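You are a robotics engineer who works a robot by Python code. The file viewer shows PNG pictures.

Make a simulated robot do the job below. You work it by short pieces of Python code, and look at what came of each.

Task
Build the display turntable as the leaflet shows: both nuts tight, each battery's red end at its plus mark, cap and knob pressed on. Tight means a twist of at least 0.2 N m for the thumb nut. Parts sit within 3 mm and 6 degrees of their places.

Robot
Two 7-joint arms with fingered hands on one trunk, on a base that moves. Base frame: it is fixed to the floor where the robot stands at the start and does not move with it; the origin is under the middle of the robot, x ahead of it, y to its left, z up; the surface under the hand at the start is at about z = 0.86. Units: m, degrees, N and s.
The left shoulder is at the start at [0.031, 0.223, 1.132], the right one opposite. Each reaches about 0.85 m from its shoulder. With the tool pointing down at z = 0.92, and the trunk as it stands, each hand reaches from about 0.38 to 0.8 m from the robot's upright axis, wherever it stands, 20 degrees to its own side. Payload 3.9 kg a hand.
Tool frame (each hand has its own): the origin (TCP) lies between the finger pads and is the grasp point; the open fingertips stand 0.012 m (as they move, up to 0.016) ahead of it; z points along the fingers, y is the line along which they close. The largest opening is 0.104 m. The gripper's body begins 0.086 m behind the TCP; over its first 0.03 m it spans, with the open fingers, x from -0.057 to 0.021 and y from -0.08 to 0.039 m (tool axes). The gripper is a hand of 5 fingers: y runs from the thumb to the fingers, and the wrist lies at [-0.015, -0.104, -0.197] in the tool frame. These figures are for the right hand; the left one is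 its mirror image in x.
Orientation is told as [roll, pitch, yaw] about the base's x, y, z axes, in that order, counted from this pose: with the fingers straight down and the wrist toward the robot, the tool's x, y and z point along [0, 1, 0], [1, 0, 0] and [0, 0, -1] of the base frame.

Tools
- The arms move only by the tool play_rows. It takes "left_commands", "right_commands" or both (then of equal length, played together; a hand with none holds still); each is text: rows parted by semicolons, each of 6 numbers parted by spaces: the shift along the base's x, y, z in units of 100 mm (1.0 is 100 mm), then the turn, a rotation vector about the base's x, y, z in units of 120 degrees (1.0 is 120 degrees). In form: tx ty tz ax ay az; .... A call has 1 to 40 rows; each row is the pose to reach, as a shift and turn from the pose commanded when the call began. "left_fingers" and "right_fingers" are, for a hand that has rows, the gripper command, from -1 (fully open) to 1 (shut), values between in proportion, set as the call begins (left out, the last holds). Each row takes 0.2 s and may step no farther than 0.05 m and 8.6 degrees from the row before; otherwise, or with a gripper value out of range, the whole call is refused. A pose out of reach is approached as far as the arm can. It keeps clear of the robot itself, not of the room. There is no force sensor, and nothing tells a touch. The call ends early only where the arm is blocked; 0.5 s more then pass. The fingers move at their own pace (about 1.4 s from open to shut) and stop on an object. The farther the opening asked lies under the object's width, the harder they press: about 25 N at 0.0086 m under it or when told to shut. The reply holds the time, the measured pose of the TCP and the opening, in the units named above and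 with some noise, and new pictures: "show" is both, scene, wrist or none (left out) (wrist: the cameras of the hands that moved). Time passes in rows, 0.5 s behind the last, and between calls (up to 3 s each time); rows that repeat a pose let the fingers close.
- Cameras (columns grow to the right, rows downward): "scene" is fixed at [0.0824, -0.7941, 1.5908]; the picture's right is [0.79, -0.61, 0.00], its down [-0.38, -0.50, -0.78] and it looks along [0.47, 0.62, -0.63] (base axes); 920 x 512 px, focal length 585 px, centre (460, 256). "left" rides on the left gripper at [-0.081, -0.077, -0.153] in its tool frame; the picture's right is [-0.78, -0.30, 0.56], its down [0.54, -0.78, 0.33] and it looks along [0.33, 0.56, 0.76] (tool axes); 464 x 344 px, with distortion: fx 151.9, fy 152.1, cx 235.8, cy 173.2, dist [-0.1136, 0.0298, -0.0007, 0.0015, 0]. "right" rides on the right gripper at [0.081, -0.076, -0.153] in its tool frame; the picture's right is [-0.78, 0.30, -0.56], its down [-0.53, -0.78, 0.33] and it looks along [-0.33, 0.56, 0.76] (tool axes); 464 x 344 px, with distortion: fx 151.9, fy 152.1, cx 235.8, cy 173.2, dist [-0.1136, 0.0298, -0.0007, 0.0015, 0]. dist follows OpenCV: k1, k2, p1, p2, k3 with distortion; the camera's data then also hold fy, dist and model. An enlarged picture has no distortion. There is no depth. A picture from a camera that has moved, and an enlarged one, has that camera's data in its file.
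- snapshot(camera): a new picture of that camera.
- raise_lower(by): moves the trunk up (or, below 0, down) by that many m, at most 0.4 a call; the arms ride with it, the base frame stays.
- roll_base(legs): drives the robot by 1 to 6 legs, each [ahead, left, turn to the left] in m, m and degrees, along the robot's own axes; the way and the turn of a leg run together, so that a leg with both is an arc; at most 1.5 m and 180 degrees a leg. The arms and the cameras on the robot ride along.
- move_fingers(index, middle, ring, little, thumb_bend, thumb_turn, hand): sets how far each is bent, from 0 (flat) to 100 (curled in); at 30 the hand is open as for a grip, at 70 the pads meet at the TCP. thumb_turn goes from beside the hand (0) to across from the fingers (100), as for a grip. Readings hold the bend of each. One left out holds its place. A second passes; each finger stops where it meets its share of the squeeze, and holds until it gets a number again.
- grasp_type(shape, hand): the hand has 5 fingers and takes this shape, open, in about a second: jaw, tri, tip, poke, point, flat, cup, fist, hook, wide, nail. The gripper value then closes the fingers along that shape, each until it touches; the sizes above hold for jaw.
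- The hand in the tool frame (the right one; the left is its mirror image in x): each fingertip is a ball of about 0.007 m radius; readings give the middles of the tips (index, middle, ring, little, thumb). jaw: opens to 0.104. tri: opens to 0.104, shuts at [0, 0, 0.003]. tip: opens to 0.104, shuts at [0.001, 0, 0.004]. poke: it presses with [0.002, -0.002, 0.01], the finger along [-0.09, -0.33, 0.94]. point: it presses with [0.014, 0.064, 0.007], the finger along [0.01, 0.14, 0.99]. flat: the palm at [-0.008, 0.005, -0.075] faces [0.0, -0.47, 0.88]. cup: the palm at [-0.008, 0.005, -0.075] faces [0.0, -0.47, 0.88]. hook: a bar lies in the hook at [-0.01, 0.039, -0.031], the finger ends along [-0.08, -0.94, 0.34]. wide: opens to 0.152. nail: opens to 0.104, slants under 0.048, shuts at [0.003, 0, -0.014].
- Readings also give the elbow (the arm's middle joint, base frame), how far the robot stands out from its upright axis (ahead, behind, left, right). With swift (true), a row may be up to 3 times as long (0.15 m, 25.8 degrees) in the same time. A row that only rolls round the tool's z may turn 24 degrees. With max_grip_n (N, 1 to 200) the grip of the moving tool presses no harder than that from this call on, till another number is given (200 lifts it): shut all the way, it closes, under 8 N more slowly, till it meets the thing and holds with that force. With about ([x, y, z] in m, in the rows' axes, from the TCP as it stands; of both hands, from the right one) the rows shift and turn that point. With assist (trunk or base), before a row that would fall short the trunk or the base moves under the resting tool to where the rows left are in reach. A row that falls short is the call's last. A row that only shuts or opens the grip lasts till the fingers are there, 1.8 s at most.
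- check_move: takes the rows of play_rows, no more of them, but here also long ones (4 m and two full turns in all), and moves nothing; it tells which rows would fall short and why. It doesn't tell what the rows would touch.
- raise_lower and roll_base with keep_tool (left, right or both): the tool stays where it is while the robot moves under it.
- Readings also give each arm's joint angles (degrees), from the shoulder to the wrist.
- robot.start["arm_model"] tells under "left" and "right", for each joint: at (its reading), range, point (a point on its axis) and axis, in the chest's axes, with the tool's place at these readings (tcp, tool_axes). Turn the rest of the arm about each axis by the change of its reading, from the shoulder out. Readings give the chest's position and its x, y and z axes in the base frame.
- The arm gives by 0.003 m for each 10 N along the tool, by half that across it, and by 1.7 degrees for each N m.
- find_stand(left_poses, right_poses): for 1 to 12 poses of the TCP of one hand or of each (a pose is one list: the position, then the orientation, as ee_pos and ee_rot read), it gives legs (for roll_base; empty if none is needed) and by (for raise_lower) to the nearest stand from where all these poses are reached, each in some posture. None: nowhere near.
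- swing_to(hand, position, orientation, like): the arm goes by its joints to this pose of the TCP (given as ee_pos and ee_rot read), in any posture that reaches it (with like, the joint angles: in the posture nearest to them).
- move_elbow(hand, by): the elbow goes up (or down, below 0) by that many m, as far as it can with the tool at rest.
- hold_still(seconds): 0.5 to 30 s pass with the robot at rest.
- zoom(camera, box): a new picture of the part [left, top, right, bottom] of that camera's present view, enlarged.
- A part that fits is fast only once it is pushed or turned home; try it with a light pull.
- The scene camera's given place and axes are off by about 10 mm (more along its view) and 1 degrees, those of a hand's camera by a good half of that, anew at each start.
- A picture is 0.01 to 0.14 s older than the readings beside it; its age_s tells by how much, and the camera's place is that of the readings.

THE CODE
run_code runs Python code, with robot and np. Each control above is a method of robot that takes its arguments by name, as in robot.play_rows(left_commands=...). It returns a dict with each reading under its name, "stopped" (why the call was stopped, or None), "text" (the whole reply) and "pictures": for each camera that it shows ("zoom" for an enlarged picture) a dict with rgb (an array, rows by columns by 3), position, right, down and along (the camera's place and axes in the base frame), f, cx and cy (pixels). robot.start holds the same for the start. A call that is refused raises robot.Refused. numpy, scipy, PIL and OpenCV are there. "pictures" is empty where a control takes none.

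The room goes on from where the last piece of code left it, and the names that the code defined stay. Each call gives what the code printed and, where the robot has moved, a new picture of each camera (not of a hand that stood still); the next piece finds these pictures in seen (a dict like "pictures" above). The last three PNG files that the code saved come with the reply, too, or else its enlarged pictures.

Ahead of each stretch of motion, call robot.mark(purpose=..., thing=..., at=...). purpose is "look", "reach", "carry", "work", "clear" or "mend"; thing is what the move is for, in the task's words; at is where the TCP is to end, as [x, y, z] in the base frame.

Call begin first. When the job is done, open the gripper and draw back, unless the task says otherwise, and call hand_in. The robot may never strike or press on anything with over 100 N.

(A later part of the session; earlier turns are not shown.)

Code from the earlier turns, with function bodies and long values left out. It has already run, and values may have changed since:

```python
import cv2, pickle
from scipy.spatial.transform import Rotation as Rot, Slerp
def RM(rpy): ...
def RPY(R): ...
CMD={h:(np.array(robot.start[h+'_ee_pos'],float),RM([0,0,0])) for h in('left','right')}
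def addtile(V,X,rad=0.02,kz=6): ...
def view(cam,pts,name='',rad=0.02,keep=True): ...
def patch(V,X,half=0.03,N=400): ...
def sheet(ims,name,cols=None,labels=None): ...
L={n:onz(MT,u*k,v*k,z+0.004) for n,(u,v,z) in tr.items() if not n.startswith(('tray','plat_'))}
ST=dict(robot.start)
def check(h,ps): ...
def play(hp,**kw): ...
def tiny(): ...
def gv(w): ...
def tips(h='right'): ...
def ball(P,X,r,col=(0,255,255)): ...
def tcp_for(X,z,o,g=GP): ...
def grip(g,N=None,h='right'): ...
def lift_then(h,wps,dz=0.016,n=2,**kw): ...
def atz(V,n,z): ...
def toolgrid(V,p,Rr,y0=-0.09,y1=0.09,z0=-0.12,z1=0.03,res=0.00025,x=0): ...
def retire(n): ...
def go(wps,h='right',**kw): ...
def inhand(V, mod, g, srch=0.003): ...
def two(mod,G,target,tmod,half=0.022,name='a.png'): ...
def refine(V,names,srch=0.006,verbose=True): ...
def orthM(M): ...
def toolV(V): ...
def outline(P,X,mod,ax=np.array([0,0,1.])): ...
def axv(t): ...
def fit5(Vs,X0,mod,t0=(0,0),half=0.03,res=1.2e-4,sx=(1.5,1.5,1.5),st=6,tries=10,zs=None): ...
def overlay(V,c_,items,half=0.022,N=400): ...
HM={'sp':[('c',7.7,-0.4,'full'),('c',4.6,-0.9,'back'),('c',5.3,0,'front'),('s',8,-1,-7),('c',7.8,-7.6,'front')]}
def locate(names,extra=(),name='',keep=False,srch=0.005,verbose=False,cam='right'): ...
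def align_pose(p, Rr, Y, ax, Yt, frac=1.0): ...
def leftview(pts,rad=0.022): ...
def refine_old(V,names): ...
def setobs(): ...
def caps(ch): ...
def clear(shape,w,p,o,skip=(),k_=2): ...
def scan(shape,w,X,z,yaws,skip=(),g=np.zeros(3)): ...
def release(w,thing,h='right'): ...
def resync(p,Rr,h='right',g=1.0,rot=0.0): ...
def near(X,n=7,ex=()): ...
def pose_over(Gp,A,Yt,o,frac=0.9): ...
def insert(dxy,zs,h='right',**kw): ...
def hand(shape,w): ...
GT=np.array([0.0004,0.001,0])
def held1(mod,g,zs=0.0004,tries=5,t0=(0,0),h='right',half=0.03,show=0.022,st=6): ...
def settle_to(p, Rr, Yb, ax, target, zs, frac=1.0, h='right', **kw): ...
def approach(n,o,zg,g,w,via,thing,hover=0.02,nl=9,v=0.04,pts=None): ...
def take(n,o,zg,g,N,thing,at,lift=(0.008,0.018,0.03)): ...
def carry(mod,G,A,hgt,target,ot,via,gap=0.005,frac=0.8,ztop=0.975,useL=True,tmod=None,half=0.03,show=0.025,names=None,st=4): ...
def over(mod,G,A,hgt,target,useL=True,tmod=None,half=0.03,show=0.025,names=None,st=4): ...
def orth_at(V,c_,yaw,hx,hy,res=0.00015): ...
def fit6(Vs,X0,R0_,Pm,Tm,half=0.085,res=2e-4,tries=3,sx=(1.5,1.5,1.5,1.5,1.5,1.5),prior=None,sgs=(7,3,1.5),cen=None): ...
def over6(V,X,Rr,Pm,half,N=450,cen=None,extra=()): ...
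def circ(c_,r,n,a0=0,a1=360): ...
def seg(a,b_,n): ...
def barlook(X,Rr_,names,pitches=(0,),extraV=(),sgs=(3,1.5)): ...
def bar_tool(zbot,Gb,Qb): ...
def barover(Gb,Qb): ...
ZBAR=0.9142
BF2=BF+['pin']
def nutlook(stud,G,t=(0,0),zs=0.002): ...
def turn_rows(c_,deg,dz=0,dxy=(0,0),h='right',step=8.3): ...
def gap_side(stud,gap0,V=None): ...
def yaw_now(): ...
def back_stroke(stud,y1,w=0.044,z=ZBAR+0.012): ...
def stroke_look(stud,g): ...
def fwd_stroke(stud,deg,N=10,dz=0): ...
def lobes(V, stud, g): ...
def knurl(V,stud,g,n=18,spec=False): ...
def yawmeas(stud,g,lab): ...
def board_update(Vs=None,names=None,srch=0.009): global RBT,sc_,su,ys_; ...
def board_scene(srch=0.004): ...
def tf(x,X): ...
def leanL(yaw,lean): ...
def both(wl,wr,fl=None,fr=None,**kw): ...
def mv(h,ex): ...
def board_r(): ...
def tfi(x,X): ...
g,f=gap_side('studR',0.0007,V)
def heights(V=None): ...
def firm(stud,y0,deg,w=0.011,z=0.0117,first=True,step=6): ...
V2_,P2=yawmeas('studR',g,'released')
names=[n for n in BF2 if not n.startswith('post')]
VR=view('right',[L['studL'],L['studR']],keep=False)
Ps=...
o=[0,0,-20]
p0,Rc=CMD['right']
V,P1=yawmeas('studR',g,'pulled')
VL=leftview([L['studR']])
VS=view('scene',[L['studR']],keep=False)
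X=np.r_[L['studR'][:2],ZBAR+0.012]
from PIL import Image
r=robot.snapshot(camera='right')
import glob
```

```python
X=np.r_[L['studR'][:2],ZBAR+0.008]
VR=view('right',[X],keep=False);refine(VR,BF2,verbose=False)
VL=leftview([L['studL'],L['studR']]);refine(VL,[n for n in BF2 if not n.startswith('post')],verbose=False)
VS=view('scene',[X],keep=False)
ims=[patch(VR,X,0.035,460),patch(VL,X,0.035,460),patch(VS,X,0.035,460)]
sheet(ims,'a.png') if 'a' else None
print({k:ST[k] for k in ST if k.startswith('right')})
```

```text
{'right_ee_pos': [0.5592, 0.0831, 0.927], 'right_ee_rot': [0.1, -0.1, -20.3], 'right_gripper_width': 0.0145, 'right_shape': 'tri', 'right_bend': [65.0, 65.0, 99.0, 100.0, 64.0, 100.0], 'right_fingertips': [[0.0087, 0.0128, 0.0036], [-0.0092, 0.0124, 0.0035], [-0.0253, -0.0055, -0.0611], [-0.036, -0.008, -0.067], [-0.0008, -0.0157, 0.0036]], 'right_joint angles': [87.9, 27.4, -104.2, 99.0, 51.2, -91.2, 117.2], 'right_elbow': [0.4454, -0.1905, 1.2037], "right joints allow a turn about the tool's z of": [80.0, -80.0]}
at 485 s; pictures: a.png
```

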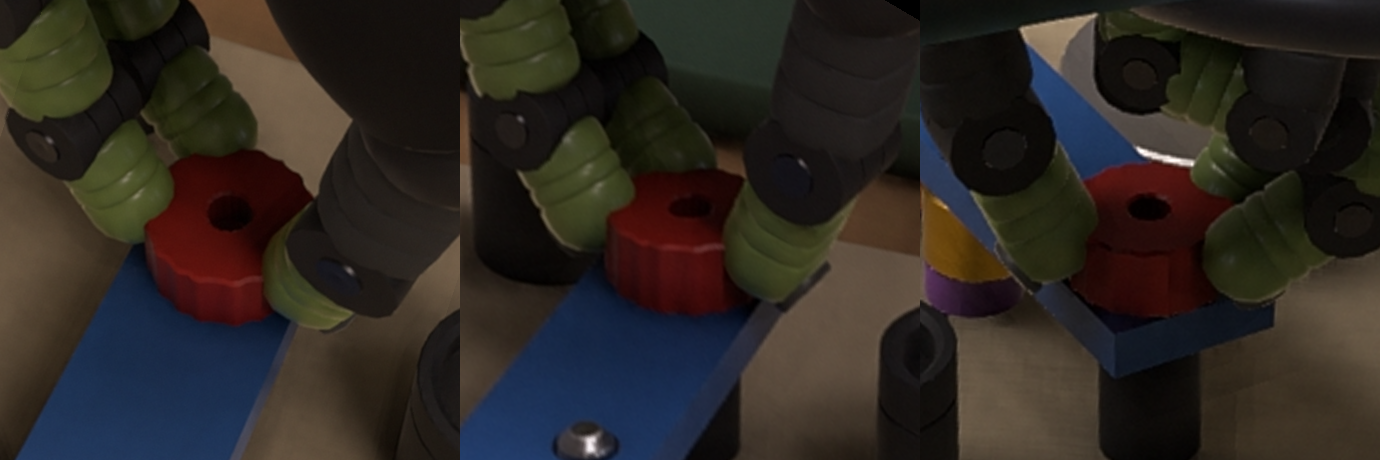

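```python
def k3(lab=''):
    X=np.r_[L['studR'][:2],ZBAR+0.0113+g]
    VR=view('right',[X],keep=False);refine(VR,BF2,verbose=False)
    VL=leftview([L['studL'],L['studR']]);refine(VL,[n for n in BF2 if not n.startswith('post')],verbose=False)
    out=[];ims=[]
    for V in(VR,VL):
        for s_ in ('studR','studL'):
            addtile(V,L[s_]);k_=knurl(V,s_,g);gg,f=gap_side(s_,0.0007,V);out.append('%s %s k %.1f (%.2f) h %.2f'%(V['cam'][0],s_[-1],k_[0],k_[1],gg*1000));ims.append(k_[2])
    p,Rr=toolV(VR);e=np.degrees(Rot.from_matrix(Rr@CMD['right'][1].T).as_rotvec())
    print(lab,' | '.join(out),'| rot-cmd',np.round(e,2),'pos-cmd',np.round((p-CMD['right'][0])*1000,1),'w',ST['right_gripper_width'])
    return VR,VL,ims
for i in range(2): VR,VL,ims=k3()
sheet([cv2.resize(i,(400,400)) for i in ims],'a.png')
print(BF2)
```

```text
r R k 16.4 (0.08) h 1.12 | r L k 18.1 (0.12) h 0.44 | l R k 11.5 (0.08) h 0.77 | l L k 0.5 (0.14) h 0.89 | rot-cmd [-0.03  0.08 -0.27] pos-cmd [ 0.6 -0.6 -1.3] w 0.0145
 r R k 16.0 (0.07) h 1.14 | r L k 18.2 (0.12) h 0.45 | l R k 13.5 (0.09) h 0.75 | l L k 19.7 (0.14) h 0.91 | rot-cmd [-0.03  0.09 -0.27] pos-cmd [ 0.6 -0.6 -1.3] w 0.0145
['cupFL', 'cupL', 'cupNL', 'cupNR', 'cupR', 'cupFR', 'postR', 'postL', 'speed', 'pin']
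at 485 s; pictures: a.png
```

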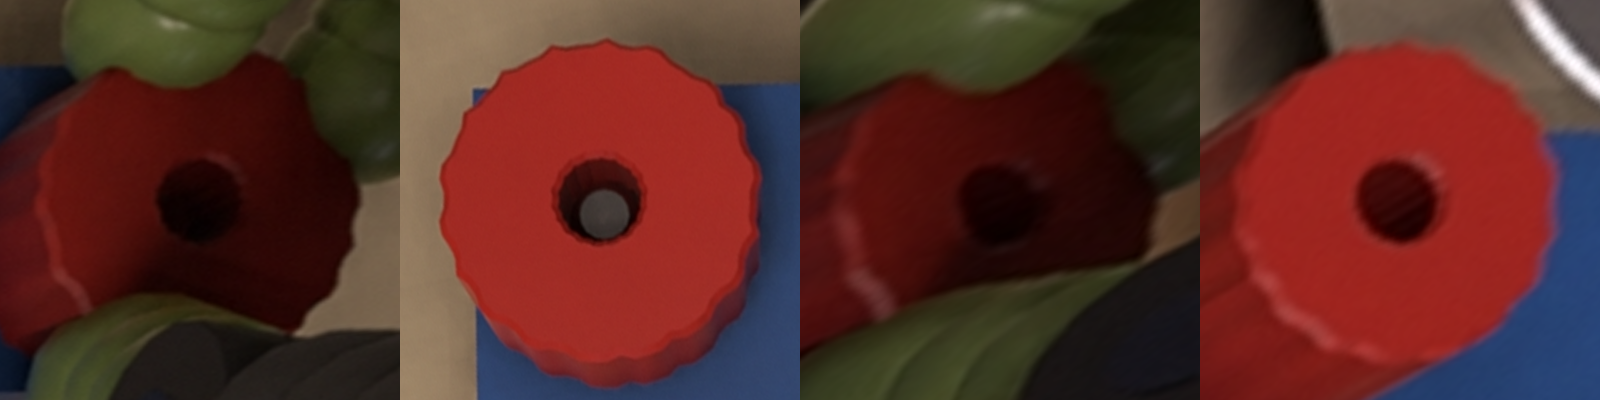

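```python
robot.mark(purpose='work',thing='thumb nut',at=np.r_[L['studR'][:2],ZBAR+0.012].tolist())
z_=ZBAR+0.012
ps=[(tcp_for(L['studR'],z_,[0,0,y],GT),RM([0,0,y])) for y in np.linspace(-20,100,16)]
print(check('right',ps)[:200])
back_stroke('studR',100,0.040,z_)
VR,VL,ims=k3('open')
resync(*toolV(VR))
X=np.r_[L['studR'][:2],ZBAR+0.008];VS=view('scene',[X],keep=False)
sheet([patch(VR,X,0.035,460),patch(VL,X,0.035,460),patch(VS,X,0.035,460)],'a.png')
```

```text
every row is in reach
open r R k 15.4 (0.11) h 0.97 | r L k 18.5 (0.15) h 0.87 | l R k 8.5 (0.02) h 0.89 | l L k 19.8 (0.15) h 0.81 | rot-cmd [ 0.63 -0.05 -0.03] pos-cmd [ 0.3 -2.  -0.2] w 0.0398
at 489 s; pictures: scene, right, a.png
```

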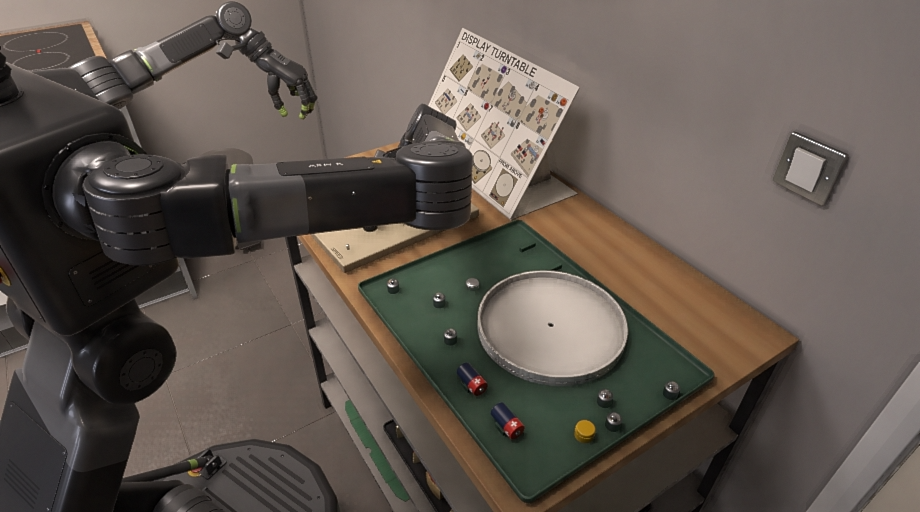

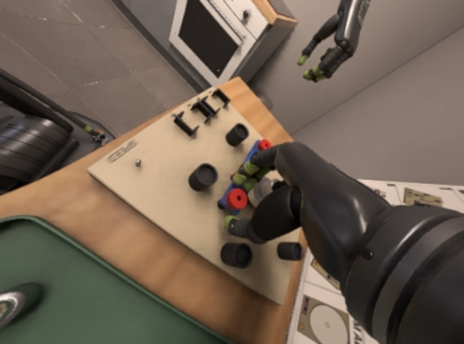

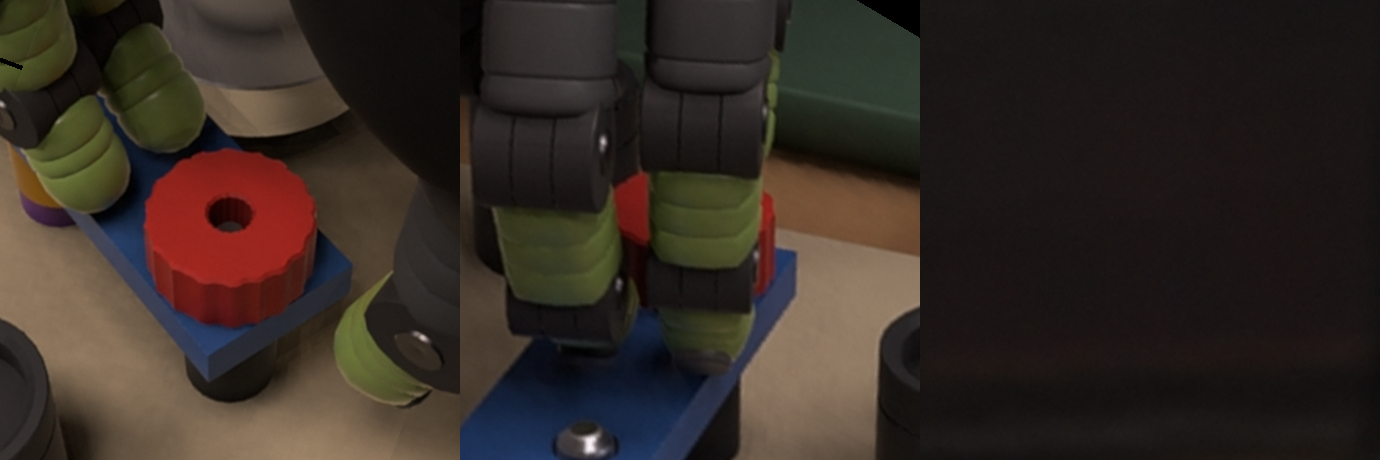

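```python
play({'right':[(tcp_for(L['studR'],z_,[0,0,100],GT),CMD['right'][1])]*3},right_fingers=gv(0.014))
print(ST['right_gripper_width'],ST['right_fingertips'])
VR,VL,ims=k3('gripped');P0=patch(VR,X,0.03,400)
p0,Rc=CMD['right'];play({'right':turn_rows(p0+Rc@GT,-110,dxy=(-0.0002,-0.001))})
VR,VL,ims=k3('turned');print(ST['right_fingertips'])
VS=view('scene',[X],keep=False);S0=patch(VS,X,0.022,400);R0=patch(VR,X,0.022,400);L0=patch(VL,X,0.022,400)
sheet([P0,R0,L0,S0],'a.png')
```

```text
0.0166 [[0.0068, 0.0139, 0.0033], [-0.0106, 0.0129, 0.0019], [-0.0253, -0.0068, -0.0598], [-0.0359, -0.0068, -0.0656], [0.0001, -0.012, 0.0022]]
gripped r R k 16.0 (0.11) h 0.77 | r L k 18.4 (0.14) h 0.72 | l R k 12.8 (0.13) h 1.84 | l L k 19.2 (0.15) h 0.79 | rot-cmd [ 0.38 -0.15 -0.07] pos-cmd [ 0.2 -1.4 -0.6] w 0.0166
turned r R k 3.2 (0.10) h 0.63 | r L k 18.7 (0.18) h 0.30 | l R k 0.6 (0.10) h 0.82 | l L k 0.3 (0.14) h 0.85 | rot-cmd [-0.1  -0.02 -0.07] pos-cmd [0.2 1.6 0.3] w 0.0136
[[0.0092, 0.0144, 0.0043], [-0.0087, 0.014, 0.0037], [-0.0237, -0.0076, -0.0555], [-0.0366, -0.0075, -0.0631], [-0.0011, -0.016, 0.0033]]
at 494 s; pictures: scene, right, a.png
```

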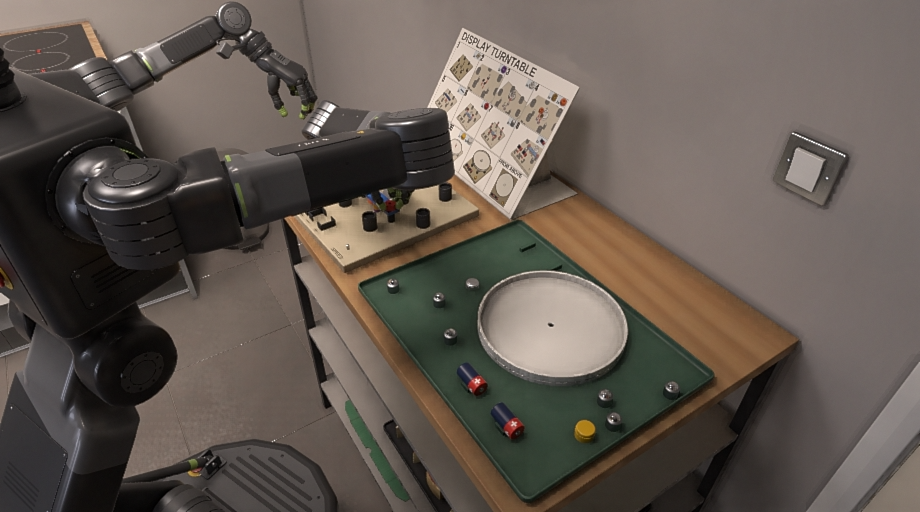

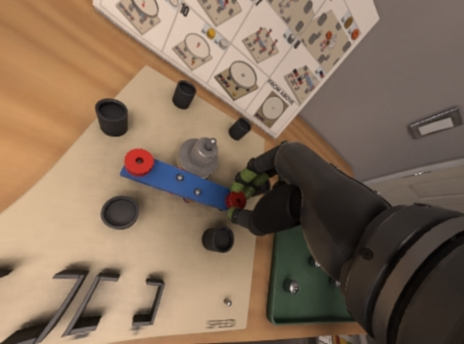

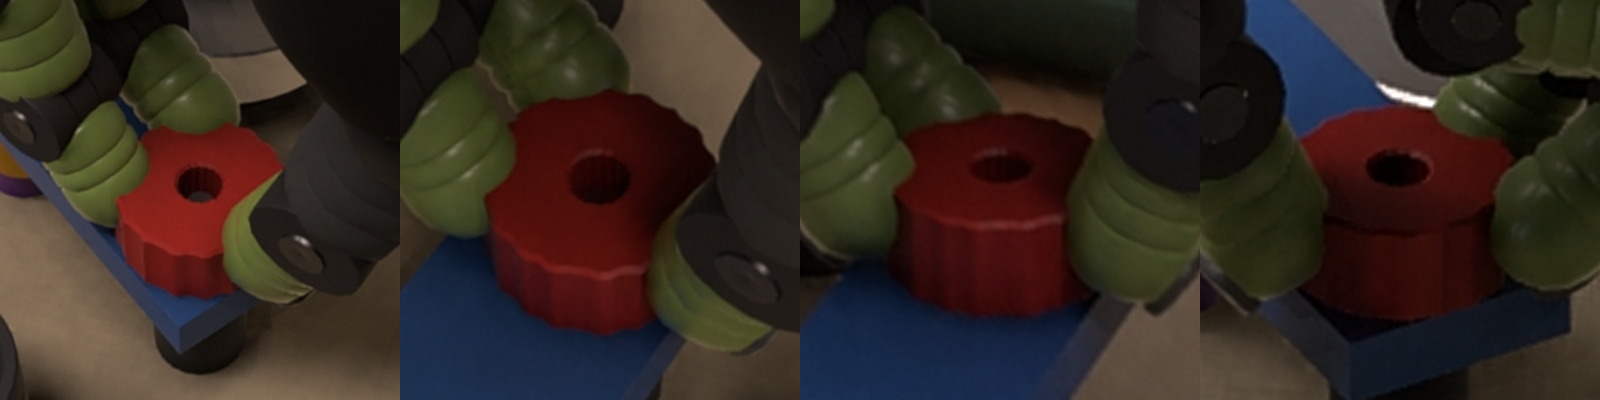

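```python
def step_look(deg,lab=''):
    p0,Rc=CMD['right'];play({'right':turn_rows(p0+Rc@GT,-deg,step=6)})
    VR,VL,ims=k3(lab);print(ST['right_fingertips'][:2],ST['right_fingertips'][4])
    VS=view('scene',[X],keep=False);return [patch(VR,X,0.022,400),patch(VL,X,0.022,400),patch(VS,X,0.022,400)]
P1=step_look(10,'+10')
def bright(P,k=2.0): return np.clip((P['rgb'] if isinstance(P,dict) else P).astype(float)*k,0,255).astype(np.uint8)
sheet([bright(i) for i in [R0,L0,S0]+P1],'a.png',3)
```

```text
+10 r R k 17.0 (0.14) h 1.22 | r L k 18.2 (0.12) h 0.40 | l R k 16.0 (0.11) h 0.85 | l L k 0.2 (0.11) h 0.85 | rot-cmd [-0.18  0.16 -0.31] pos-cmd [ 1.2 -0.2  0.4] w 0.01
[[0.0104, 0.0141, 0.0045], [-0.0088, 0.0131, 0.0047]] [-0.002, -0.017, 0.0037]
at 496 s; pictures: scene, right, a.png
```

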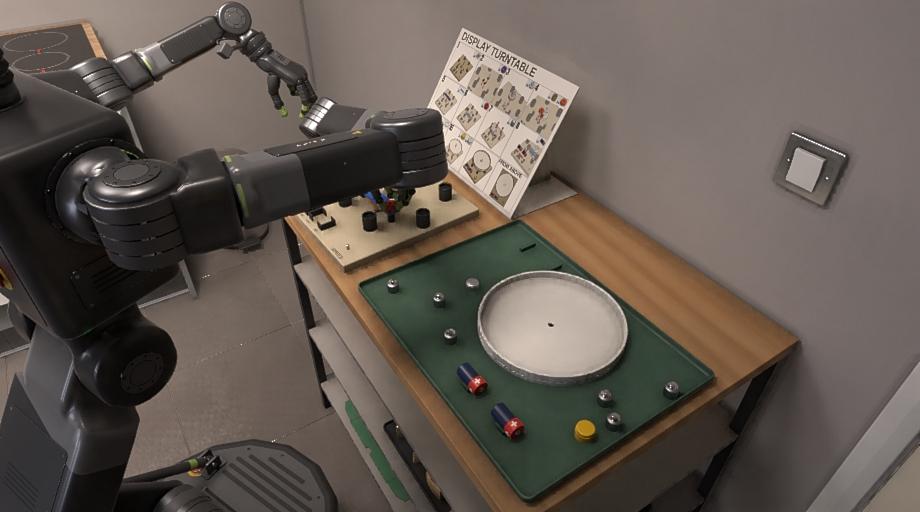

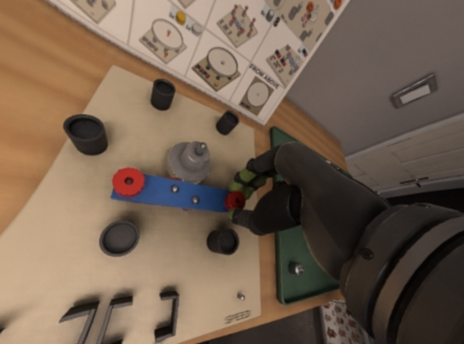

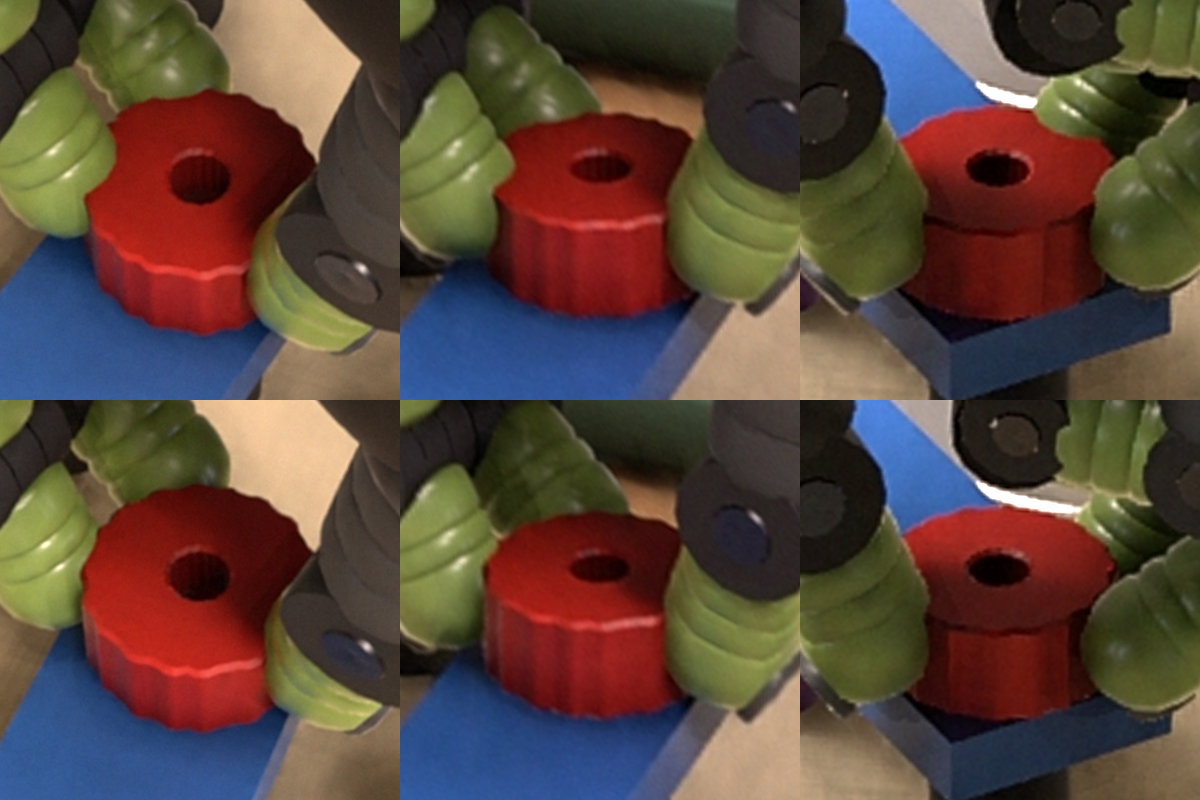

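```python
print(ST['right_bend'])
P2=step_look(12,'+12');print(ST['right_bend'],ST['right_ee_rot'],yaw_now())
sheet([bright(i) for i in P1+P2],'a.png',3)
```

```text
[63.0, 65.0, 96.0, 97.0, 66.0, 100.0]
+12 r R k 0.2 (0.14) h 0.89 | r L k 17.4 (0.20) h -1.03 | l R k 2.6 (0.05) h 0.92 | l L k 19.6 (0.11) h 0.82 | rot-cmd [0.03 0.02 0.13] pos-cmd [1.6 1.5 0.8] w 0.0119
[[0.0087, 0.0142, 0.0043], [-0.0089, 0.0147, 0.0039]] [-0.0011, -0.0159, 0.0031]
Traceback (most recent call last):
  File "code115", line 2, in <module>
    P2=step_look(12,'+12');print(ST['right_bend'],ST['right_ee_rot'],yaw_now())
                                                                     ~~~~~~~^^
  File "code78", line 7, in yaw_now
    def yaw_now(): return RPY(CMD['right'][1])[2]
                          ~~~^^^^^^^^^^^^^^^^^
  File "code7", line 5, in RPY
    def RPY(R): return Rot.from_matrix(R@R0.T).as_euler('xyz',degrees=True)
                                         ^^^^
AttributeError: 'dict' object has no attribute 'T'
at 497 s; pictures: scene, right, 2146_zoom.png, 2147_zoom.png, 2149_zoom.png
```

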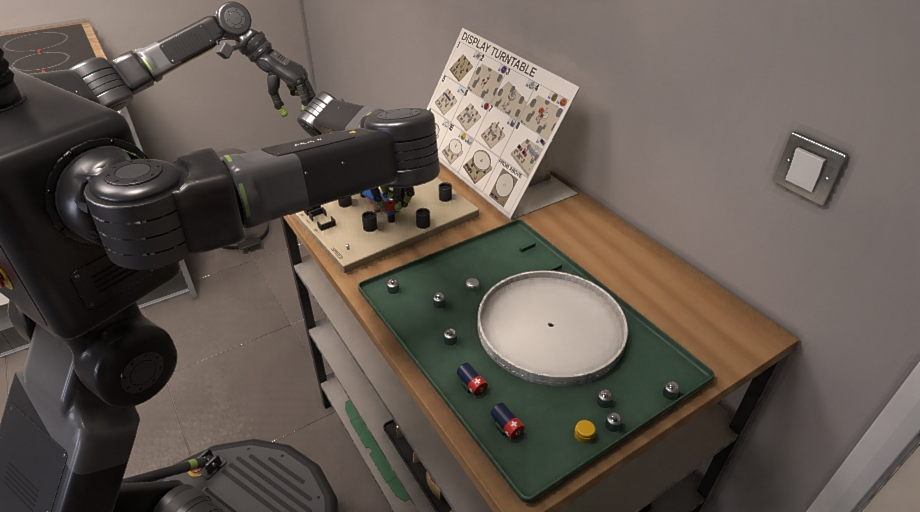

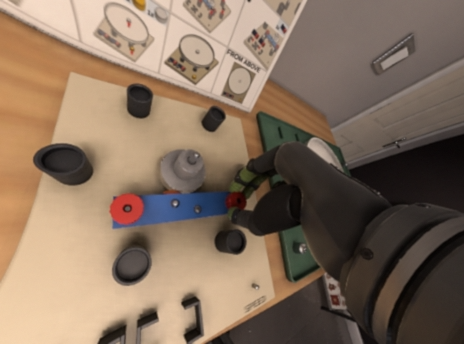

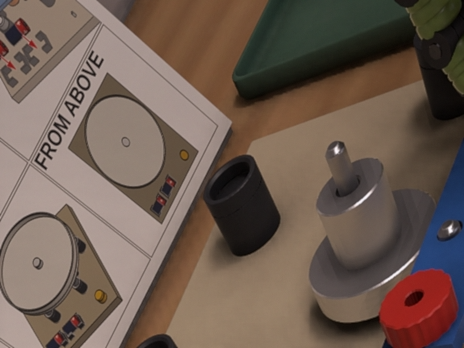

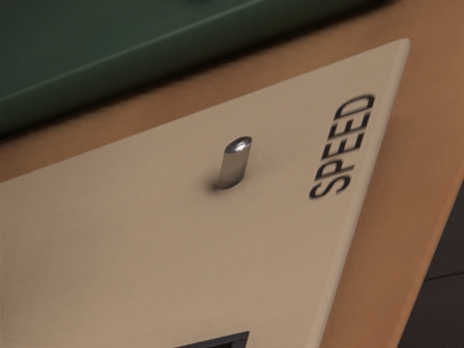

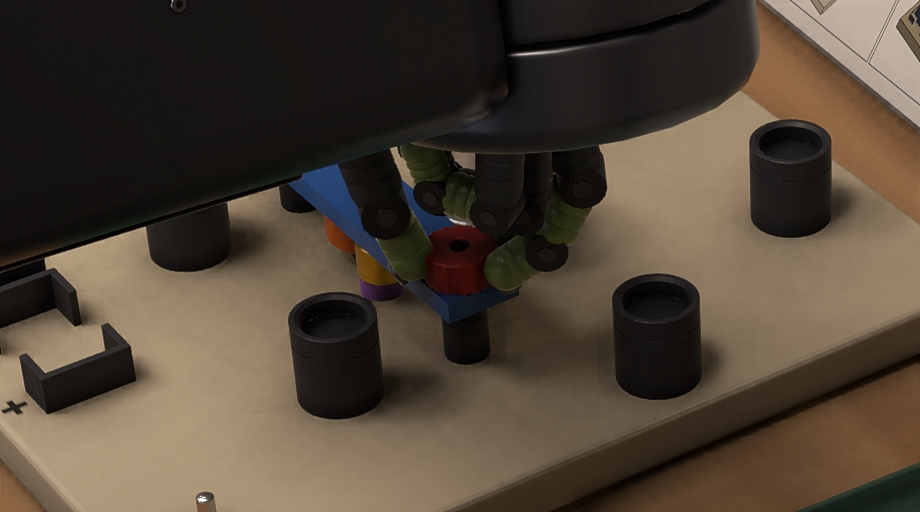

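```python
imR0=R0;R0=np.array([[0,1,0],[1,0,0],[0,0,-1.]]);print(RPY(CMD['right'][1]))
import types,dis
def gl(code):
    s={i.argval for i in dis.get_instructions(code) if i.opname=='LOAD_GLOBAL'}
    for c in code.co_consts:
        if isinstance(c,types.CodeType):s|=gl(c)
    return s
use={}
for n,f in list(globals().items()):
    if isinstance(f,types.FunctionType) and f.__globals__ is globals():
        for v in gl(f.__code__):
            if v in globals() and not callable(globals()[v]) and not isinstance(globals()[v],types.ModuleType): use.setdefault(v,[]).append(n)
print({k:v[:3] for k,v in use.items()})
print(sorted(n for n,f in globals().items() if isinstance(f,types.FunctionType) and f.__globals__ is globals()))
sheet([bright(i) for i in P1+P2],'a.png',3)
```

```text
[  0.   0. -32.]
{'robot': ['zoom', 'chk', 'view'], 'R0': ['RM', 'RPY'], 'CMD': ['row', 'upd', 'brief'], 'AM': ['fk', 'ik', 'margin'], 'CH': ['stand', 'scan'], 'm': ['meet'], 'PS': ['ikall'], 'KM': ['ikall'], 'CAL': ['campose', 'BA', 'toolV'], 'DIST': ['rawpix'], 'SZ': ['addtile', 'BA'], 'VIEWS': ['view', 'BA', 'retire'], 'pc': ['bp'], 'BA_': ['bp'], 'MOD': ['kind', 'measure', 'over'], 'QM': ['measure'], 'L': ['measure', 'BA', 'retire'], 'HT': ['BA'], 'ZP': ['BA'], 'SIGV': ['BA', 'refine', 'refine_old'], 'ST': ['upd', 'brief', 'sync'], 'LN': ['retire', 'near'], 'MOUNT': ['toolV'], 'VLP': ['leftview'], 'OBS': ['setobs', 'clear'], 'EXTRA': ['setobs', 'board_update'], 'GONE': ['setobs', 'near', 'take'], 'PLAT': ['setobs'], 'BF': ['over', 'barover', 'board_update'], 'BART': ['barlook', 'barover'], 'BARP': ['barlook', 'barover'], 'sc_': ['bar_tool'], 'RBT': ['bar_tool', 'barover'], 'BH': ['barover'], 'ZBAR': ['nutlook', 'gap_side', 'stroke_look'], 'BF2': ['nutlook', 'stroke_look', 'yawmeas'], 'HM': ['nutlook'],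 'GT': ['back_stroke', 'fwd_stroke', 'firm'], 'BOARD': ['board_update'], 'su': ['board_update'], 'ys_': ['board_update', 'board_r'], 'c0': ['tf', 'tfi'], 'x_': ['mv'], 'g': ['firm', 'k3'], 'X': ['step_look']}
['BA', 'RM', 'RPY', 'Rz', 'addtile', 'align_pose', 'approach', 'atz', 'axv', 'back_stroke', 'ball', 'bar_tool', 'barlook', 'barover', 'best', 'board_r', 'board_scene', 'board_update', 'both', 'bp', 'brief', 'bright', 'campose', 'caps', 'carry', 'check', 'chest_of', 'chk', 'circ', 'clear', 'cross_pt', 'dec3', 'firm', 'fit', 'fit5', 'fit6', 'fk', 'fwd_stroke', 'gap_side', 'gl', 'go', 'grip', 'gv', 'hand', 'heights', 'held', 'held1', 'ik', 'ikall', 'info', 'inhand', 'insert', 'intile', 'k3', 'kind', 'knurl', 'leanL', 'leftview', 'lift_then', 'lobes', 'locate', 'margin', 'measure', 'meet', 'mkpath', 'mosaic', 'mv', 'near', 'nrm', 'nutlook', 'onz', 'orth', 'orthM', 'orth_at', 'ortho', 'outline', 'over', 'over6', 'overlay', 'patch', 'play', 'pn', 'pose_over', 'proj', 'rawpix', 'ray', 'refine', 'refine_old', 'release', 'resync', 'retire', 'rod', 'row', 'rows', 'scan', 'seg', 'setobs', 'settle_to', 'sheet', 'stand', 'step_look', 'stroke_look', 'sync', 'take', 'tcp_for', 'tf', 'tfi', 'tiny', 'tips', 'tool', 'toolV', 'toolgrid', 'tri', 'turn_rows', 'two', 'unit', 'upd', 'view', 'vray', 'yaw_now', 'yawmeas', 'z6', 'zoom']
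at 497 s; pictures: a.png
```

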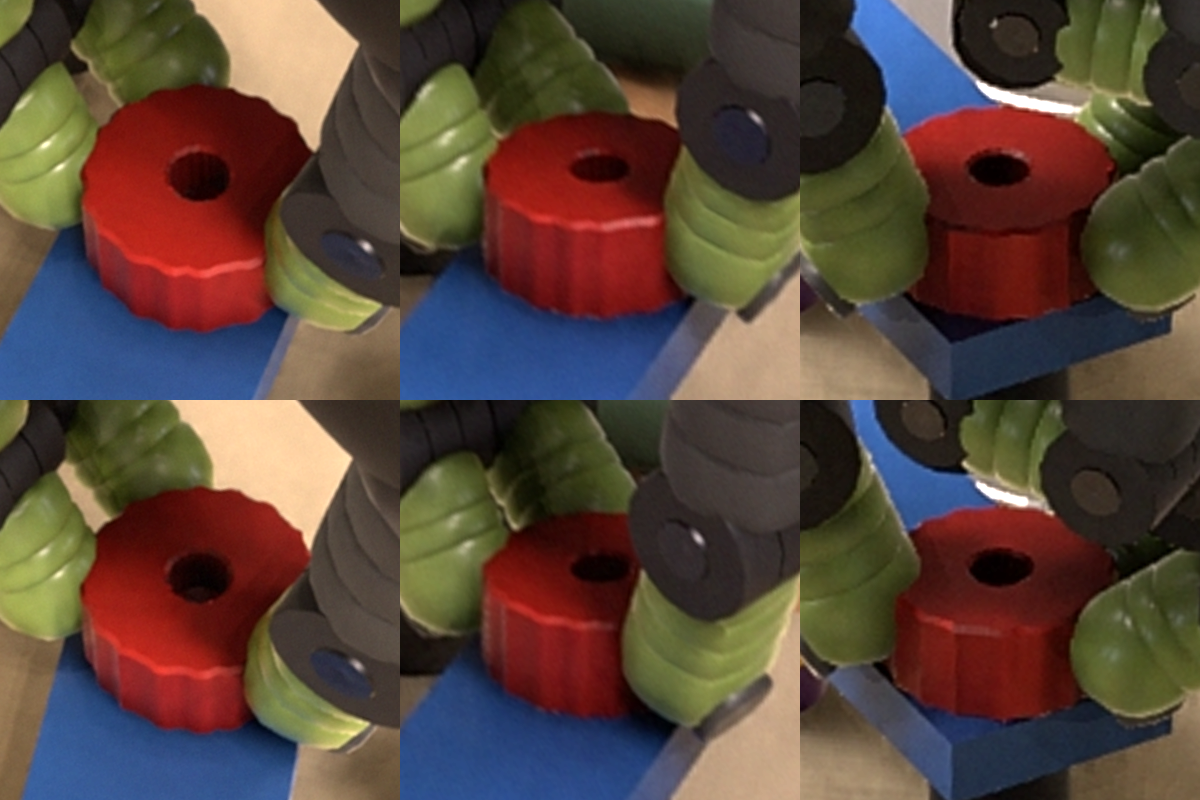

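```python
import linecache
ks=sorted([k for k in linecache.cache if k.startswith('code')],key=lambda s:int(s[4:]))
print(ks[-45:])
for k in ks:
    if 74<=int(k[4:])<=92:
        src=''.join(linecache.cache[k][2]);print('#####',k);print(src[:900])
tiny()
```

```text
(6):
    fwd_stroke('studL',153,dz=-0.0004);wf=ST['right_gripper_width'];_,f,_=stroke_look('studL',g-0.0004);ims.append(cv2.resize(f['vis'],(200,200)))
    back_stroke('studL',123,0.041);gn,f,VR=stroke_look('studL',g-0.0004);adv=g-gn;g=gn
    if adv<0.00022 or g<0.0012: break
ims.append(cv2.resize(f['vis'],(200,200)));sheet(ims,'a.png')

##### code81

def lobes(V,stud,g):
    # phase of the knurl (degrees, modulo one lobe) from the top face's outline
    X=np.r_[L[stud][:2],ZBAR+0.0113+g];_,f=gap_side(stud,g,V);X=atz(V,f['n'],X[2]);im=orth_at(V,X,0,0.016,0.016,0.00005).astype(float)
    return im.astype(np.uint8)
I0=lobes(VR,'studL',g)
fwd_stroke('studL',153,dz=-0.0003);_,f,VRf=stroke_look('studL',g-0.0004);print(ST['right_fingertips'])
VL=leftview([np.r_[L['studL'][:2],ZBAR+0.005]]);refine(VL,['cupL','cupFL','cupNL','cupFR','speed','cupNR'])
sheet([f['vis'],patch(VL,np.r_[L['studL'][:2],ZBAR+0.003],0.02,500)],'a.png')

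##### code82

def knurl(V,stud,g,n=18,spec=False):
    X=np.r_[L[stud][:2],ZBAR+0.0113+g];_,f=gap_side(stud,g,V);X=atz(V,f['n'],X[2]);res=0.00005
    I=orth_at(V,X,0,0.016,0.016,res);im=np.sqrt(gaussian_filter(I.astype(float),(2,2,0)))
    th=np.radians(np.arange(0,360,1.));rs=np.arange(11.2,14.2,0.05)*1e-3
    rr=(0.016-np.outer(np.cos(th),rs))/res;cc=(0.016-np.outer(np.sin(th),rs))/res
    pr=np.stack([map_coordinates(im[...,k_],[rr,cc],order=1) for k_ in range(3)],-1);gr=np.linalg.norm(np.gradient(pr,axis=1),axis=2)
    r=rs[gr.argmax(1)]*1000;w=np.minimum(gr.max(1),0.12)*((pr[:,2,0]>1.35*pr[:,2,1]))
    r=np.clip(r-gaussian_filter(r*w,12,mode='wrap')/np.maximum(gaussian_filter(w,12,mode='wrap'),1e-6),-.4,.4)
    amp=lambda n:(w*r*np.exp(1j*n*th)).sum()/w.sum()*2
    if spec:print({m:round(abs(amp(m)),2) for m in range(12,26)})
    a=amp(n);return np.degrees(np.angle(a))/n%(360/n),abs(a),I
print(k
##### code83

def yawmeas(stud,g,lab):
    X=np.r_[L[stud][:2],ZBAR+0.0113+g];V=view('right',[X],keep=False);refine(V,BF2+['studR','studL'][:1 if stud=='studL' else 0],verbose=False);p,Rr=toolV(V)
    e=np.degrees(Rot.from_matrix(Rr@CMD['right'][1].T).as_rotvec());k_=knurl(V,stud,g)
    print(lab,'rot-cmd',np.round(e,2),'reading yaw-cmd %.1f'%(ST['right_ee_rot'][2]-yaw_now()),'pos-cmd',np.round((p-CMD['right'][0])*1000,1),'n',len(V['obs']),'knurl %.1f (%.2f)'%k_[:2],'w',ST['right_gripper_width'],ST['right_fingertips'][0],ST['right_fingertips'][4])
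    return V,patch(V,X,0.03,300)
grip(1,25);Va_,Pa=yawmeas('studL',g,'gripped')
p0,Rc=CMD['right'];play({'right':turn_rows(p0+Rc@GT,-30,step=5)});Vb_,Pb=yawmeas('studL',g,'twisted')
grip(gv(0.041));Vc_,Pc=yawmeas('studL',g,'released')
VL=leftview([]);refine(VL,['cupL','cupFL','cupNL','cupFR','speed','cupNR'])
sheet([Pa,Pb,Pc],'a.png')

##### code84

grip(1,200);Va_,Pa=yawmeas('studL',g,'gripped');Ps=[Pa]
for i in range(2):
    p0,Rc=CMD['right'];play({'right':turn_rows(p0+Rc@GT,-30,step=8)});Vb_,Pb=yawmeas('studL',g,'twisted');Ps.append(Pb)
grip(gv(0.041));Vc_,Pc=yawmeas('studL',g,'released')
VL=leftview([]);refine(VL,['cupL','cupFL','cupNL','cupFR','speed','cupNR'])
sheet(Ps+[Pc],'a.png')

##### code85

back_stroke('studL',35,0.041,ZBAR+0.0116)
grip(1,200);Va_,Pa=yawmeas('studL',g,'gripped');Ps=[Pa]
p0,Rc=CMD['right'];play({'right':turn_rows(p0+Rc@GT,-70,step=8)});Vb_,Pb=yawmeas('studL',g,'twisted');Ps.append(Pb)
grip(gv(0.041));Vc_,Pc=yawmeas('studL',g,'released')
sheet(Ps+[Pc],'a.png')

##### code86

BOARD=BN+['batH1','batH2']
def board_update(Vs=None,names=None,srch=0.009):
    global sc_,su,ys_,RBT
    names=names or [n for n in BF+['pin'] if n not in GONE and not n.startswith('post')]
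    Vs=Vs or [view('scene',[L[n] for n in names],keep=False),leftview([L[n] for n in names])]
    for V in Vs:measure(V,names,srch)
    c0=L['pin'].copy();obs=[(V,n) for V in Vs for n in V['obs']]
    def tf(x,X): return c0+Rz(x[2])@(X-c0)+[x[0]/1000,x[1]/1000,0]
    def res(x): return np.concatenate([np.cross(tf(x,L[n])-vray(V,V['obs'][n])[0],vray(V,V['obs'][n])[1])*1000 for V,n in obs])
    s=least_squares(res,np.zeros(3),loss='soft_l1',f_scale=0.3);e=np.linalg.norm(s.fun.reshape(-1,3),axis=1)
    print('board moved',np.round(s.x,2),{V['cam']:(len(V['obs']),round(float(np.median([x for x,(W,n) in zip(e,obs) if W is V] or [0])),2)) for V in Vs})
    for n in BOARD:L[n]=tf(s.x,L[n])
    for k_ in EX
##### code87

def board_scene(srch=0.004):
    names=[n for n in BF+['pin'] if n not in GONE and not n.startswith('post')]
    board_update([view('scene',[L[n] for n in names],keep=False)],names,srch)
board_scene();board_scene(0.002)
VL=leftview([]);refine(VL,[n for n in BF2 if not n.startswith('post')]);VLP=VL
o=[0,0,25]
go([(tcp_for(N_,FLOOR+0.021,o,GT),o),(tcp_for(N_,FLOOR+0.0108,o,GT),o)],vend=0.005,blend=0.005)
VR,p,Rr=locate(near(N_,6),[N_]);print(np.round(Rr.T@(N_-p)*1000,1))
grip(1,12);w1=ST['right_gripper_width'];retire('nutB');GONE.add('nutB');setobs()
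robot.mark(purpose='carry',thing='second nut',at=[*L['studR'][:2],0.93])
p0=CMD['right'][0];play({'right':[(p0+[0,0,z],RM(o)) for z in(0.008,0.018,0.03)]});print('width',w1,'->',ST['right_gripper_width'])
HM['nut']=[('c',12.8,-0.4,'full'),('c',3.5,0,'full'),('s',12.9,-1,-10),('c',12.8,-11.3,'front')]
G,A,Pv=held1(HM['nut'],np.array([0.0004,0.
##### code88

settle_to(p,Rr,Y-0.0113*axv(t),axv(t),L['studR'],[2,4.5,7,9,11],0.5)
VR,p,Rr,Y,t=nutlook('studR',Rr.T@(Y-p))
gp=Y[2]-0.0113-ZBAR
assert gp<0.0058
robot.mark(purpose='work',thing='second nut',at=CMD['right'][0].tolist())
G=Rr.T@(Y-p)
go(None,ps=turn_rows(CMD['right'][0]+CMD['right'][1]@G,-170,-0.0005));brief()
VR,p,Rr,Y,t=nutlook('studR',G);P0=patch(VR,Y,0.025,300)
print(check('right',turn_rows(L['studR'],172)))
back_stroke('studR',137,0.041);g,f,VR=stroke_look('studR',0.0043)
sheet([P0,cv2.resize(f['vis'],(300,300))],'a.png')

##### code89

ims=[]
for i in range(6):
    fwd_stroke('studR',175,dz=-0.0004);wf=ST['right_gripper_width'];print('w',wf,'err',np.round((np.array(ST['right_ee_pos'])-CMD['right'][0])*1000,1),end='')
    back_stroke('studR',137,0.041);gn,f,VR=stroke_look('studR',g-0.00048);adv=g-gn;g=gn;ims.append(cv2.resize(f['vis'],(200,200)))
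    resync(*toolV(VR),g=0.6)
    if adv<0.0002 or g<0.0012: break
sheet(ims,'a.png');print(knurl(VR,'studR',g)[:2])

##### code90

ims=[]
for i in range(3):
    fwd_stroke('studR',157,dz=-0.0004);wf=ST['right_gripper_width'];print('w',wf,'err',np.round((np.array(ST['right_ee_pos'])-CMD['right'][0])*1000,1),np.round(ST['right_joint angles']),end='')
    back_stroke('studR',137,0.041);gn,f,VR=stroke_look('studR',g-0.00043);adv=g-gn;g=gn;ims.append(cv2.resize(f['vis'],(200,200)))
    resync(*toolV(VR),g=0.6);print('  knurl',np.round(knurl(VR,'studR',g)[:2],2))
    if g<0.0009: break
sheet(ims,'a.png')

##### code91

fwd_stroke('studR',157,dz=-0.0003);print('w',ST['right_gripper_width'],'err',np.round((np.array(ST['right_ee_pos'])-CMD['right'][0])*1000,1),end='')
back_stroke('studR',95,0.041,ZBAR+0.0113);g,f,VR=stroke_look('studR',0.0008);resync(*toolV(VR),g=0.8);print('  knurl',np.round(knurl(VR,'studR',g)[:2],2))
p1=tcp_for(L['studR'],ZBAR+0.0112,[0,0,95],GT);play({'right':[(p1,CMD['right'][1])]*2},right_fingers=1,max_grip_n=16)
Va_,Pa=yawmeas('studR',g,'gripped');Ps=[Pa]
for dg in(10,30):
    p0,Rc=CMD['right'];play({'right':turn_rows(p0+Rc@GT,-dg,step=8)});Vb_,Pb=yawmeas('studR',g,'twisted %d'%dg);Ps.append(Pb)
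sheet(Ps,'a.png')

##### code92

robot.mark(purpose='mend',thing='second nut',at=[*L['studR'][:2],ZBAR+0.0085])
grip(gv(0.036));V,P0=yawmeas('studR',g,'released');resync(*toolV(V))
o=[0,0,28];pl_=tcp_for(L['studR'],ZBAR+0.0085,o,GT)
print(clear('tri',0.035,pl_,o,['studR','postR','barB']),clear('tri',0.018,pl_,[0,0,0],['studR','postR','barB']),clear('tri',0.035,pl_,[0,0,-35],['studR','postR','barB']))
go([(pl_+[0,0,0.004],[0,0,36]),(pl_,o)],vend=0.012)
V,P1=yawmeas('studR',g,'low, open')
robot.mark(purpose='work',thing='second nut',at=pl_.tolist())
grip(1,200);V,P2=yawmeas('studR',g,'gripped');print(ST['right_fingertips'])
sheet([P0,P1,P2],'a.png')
at 497 s; pictures: none, as the robot has not moved
```

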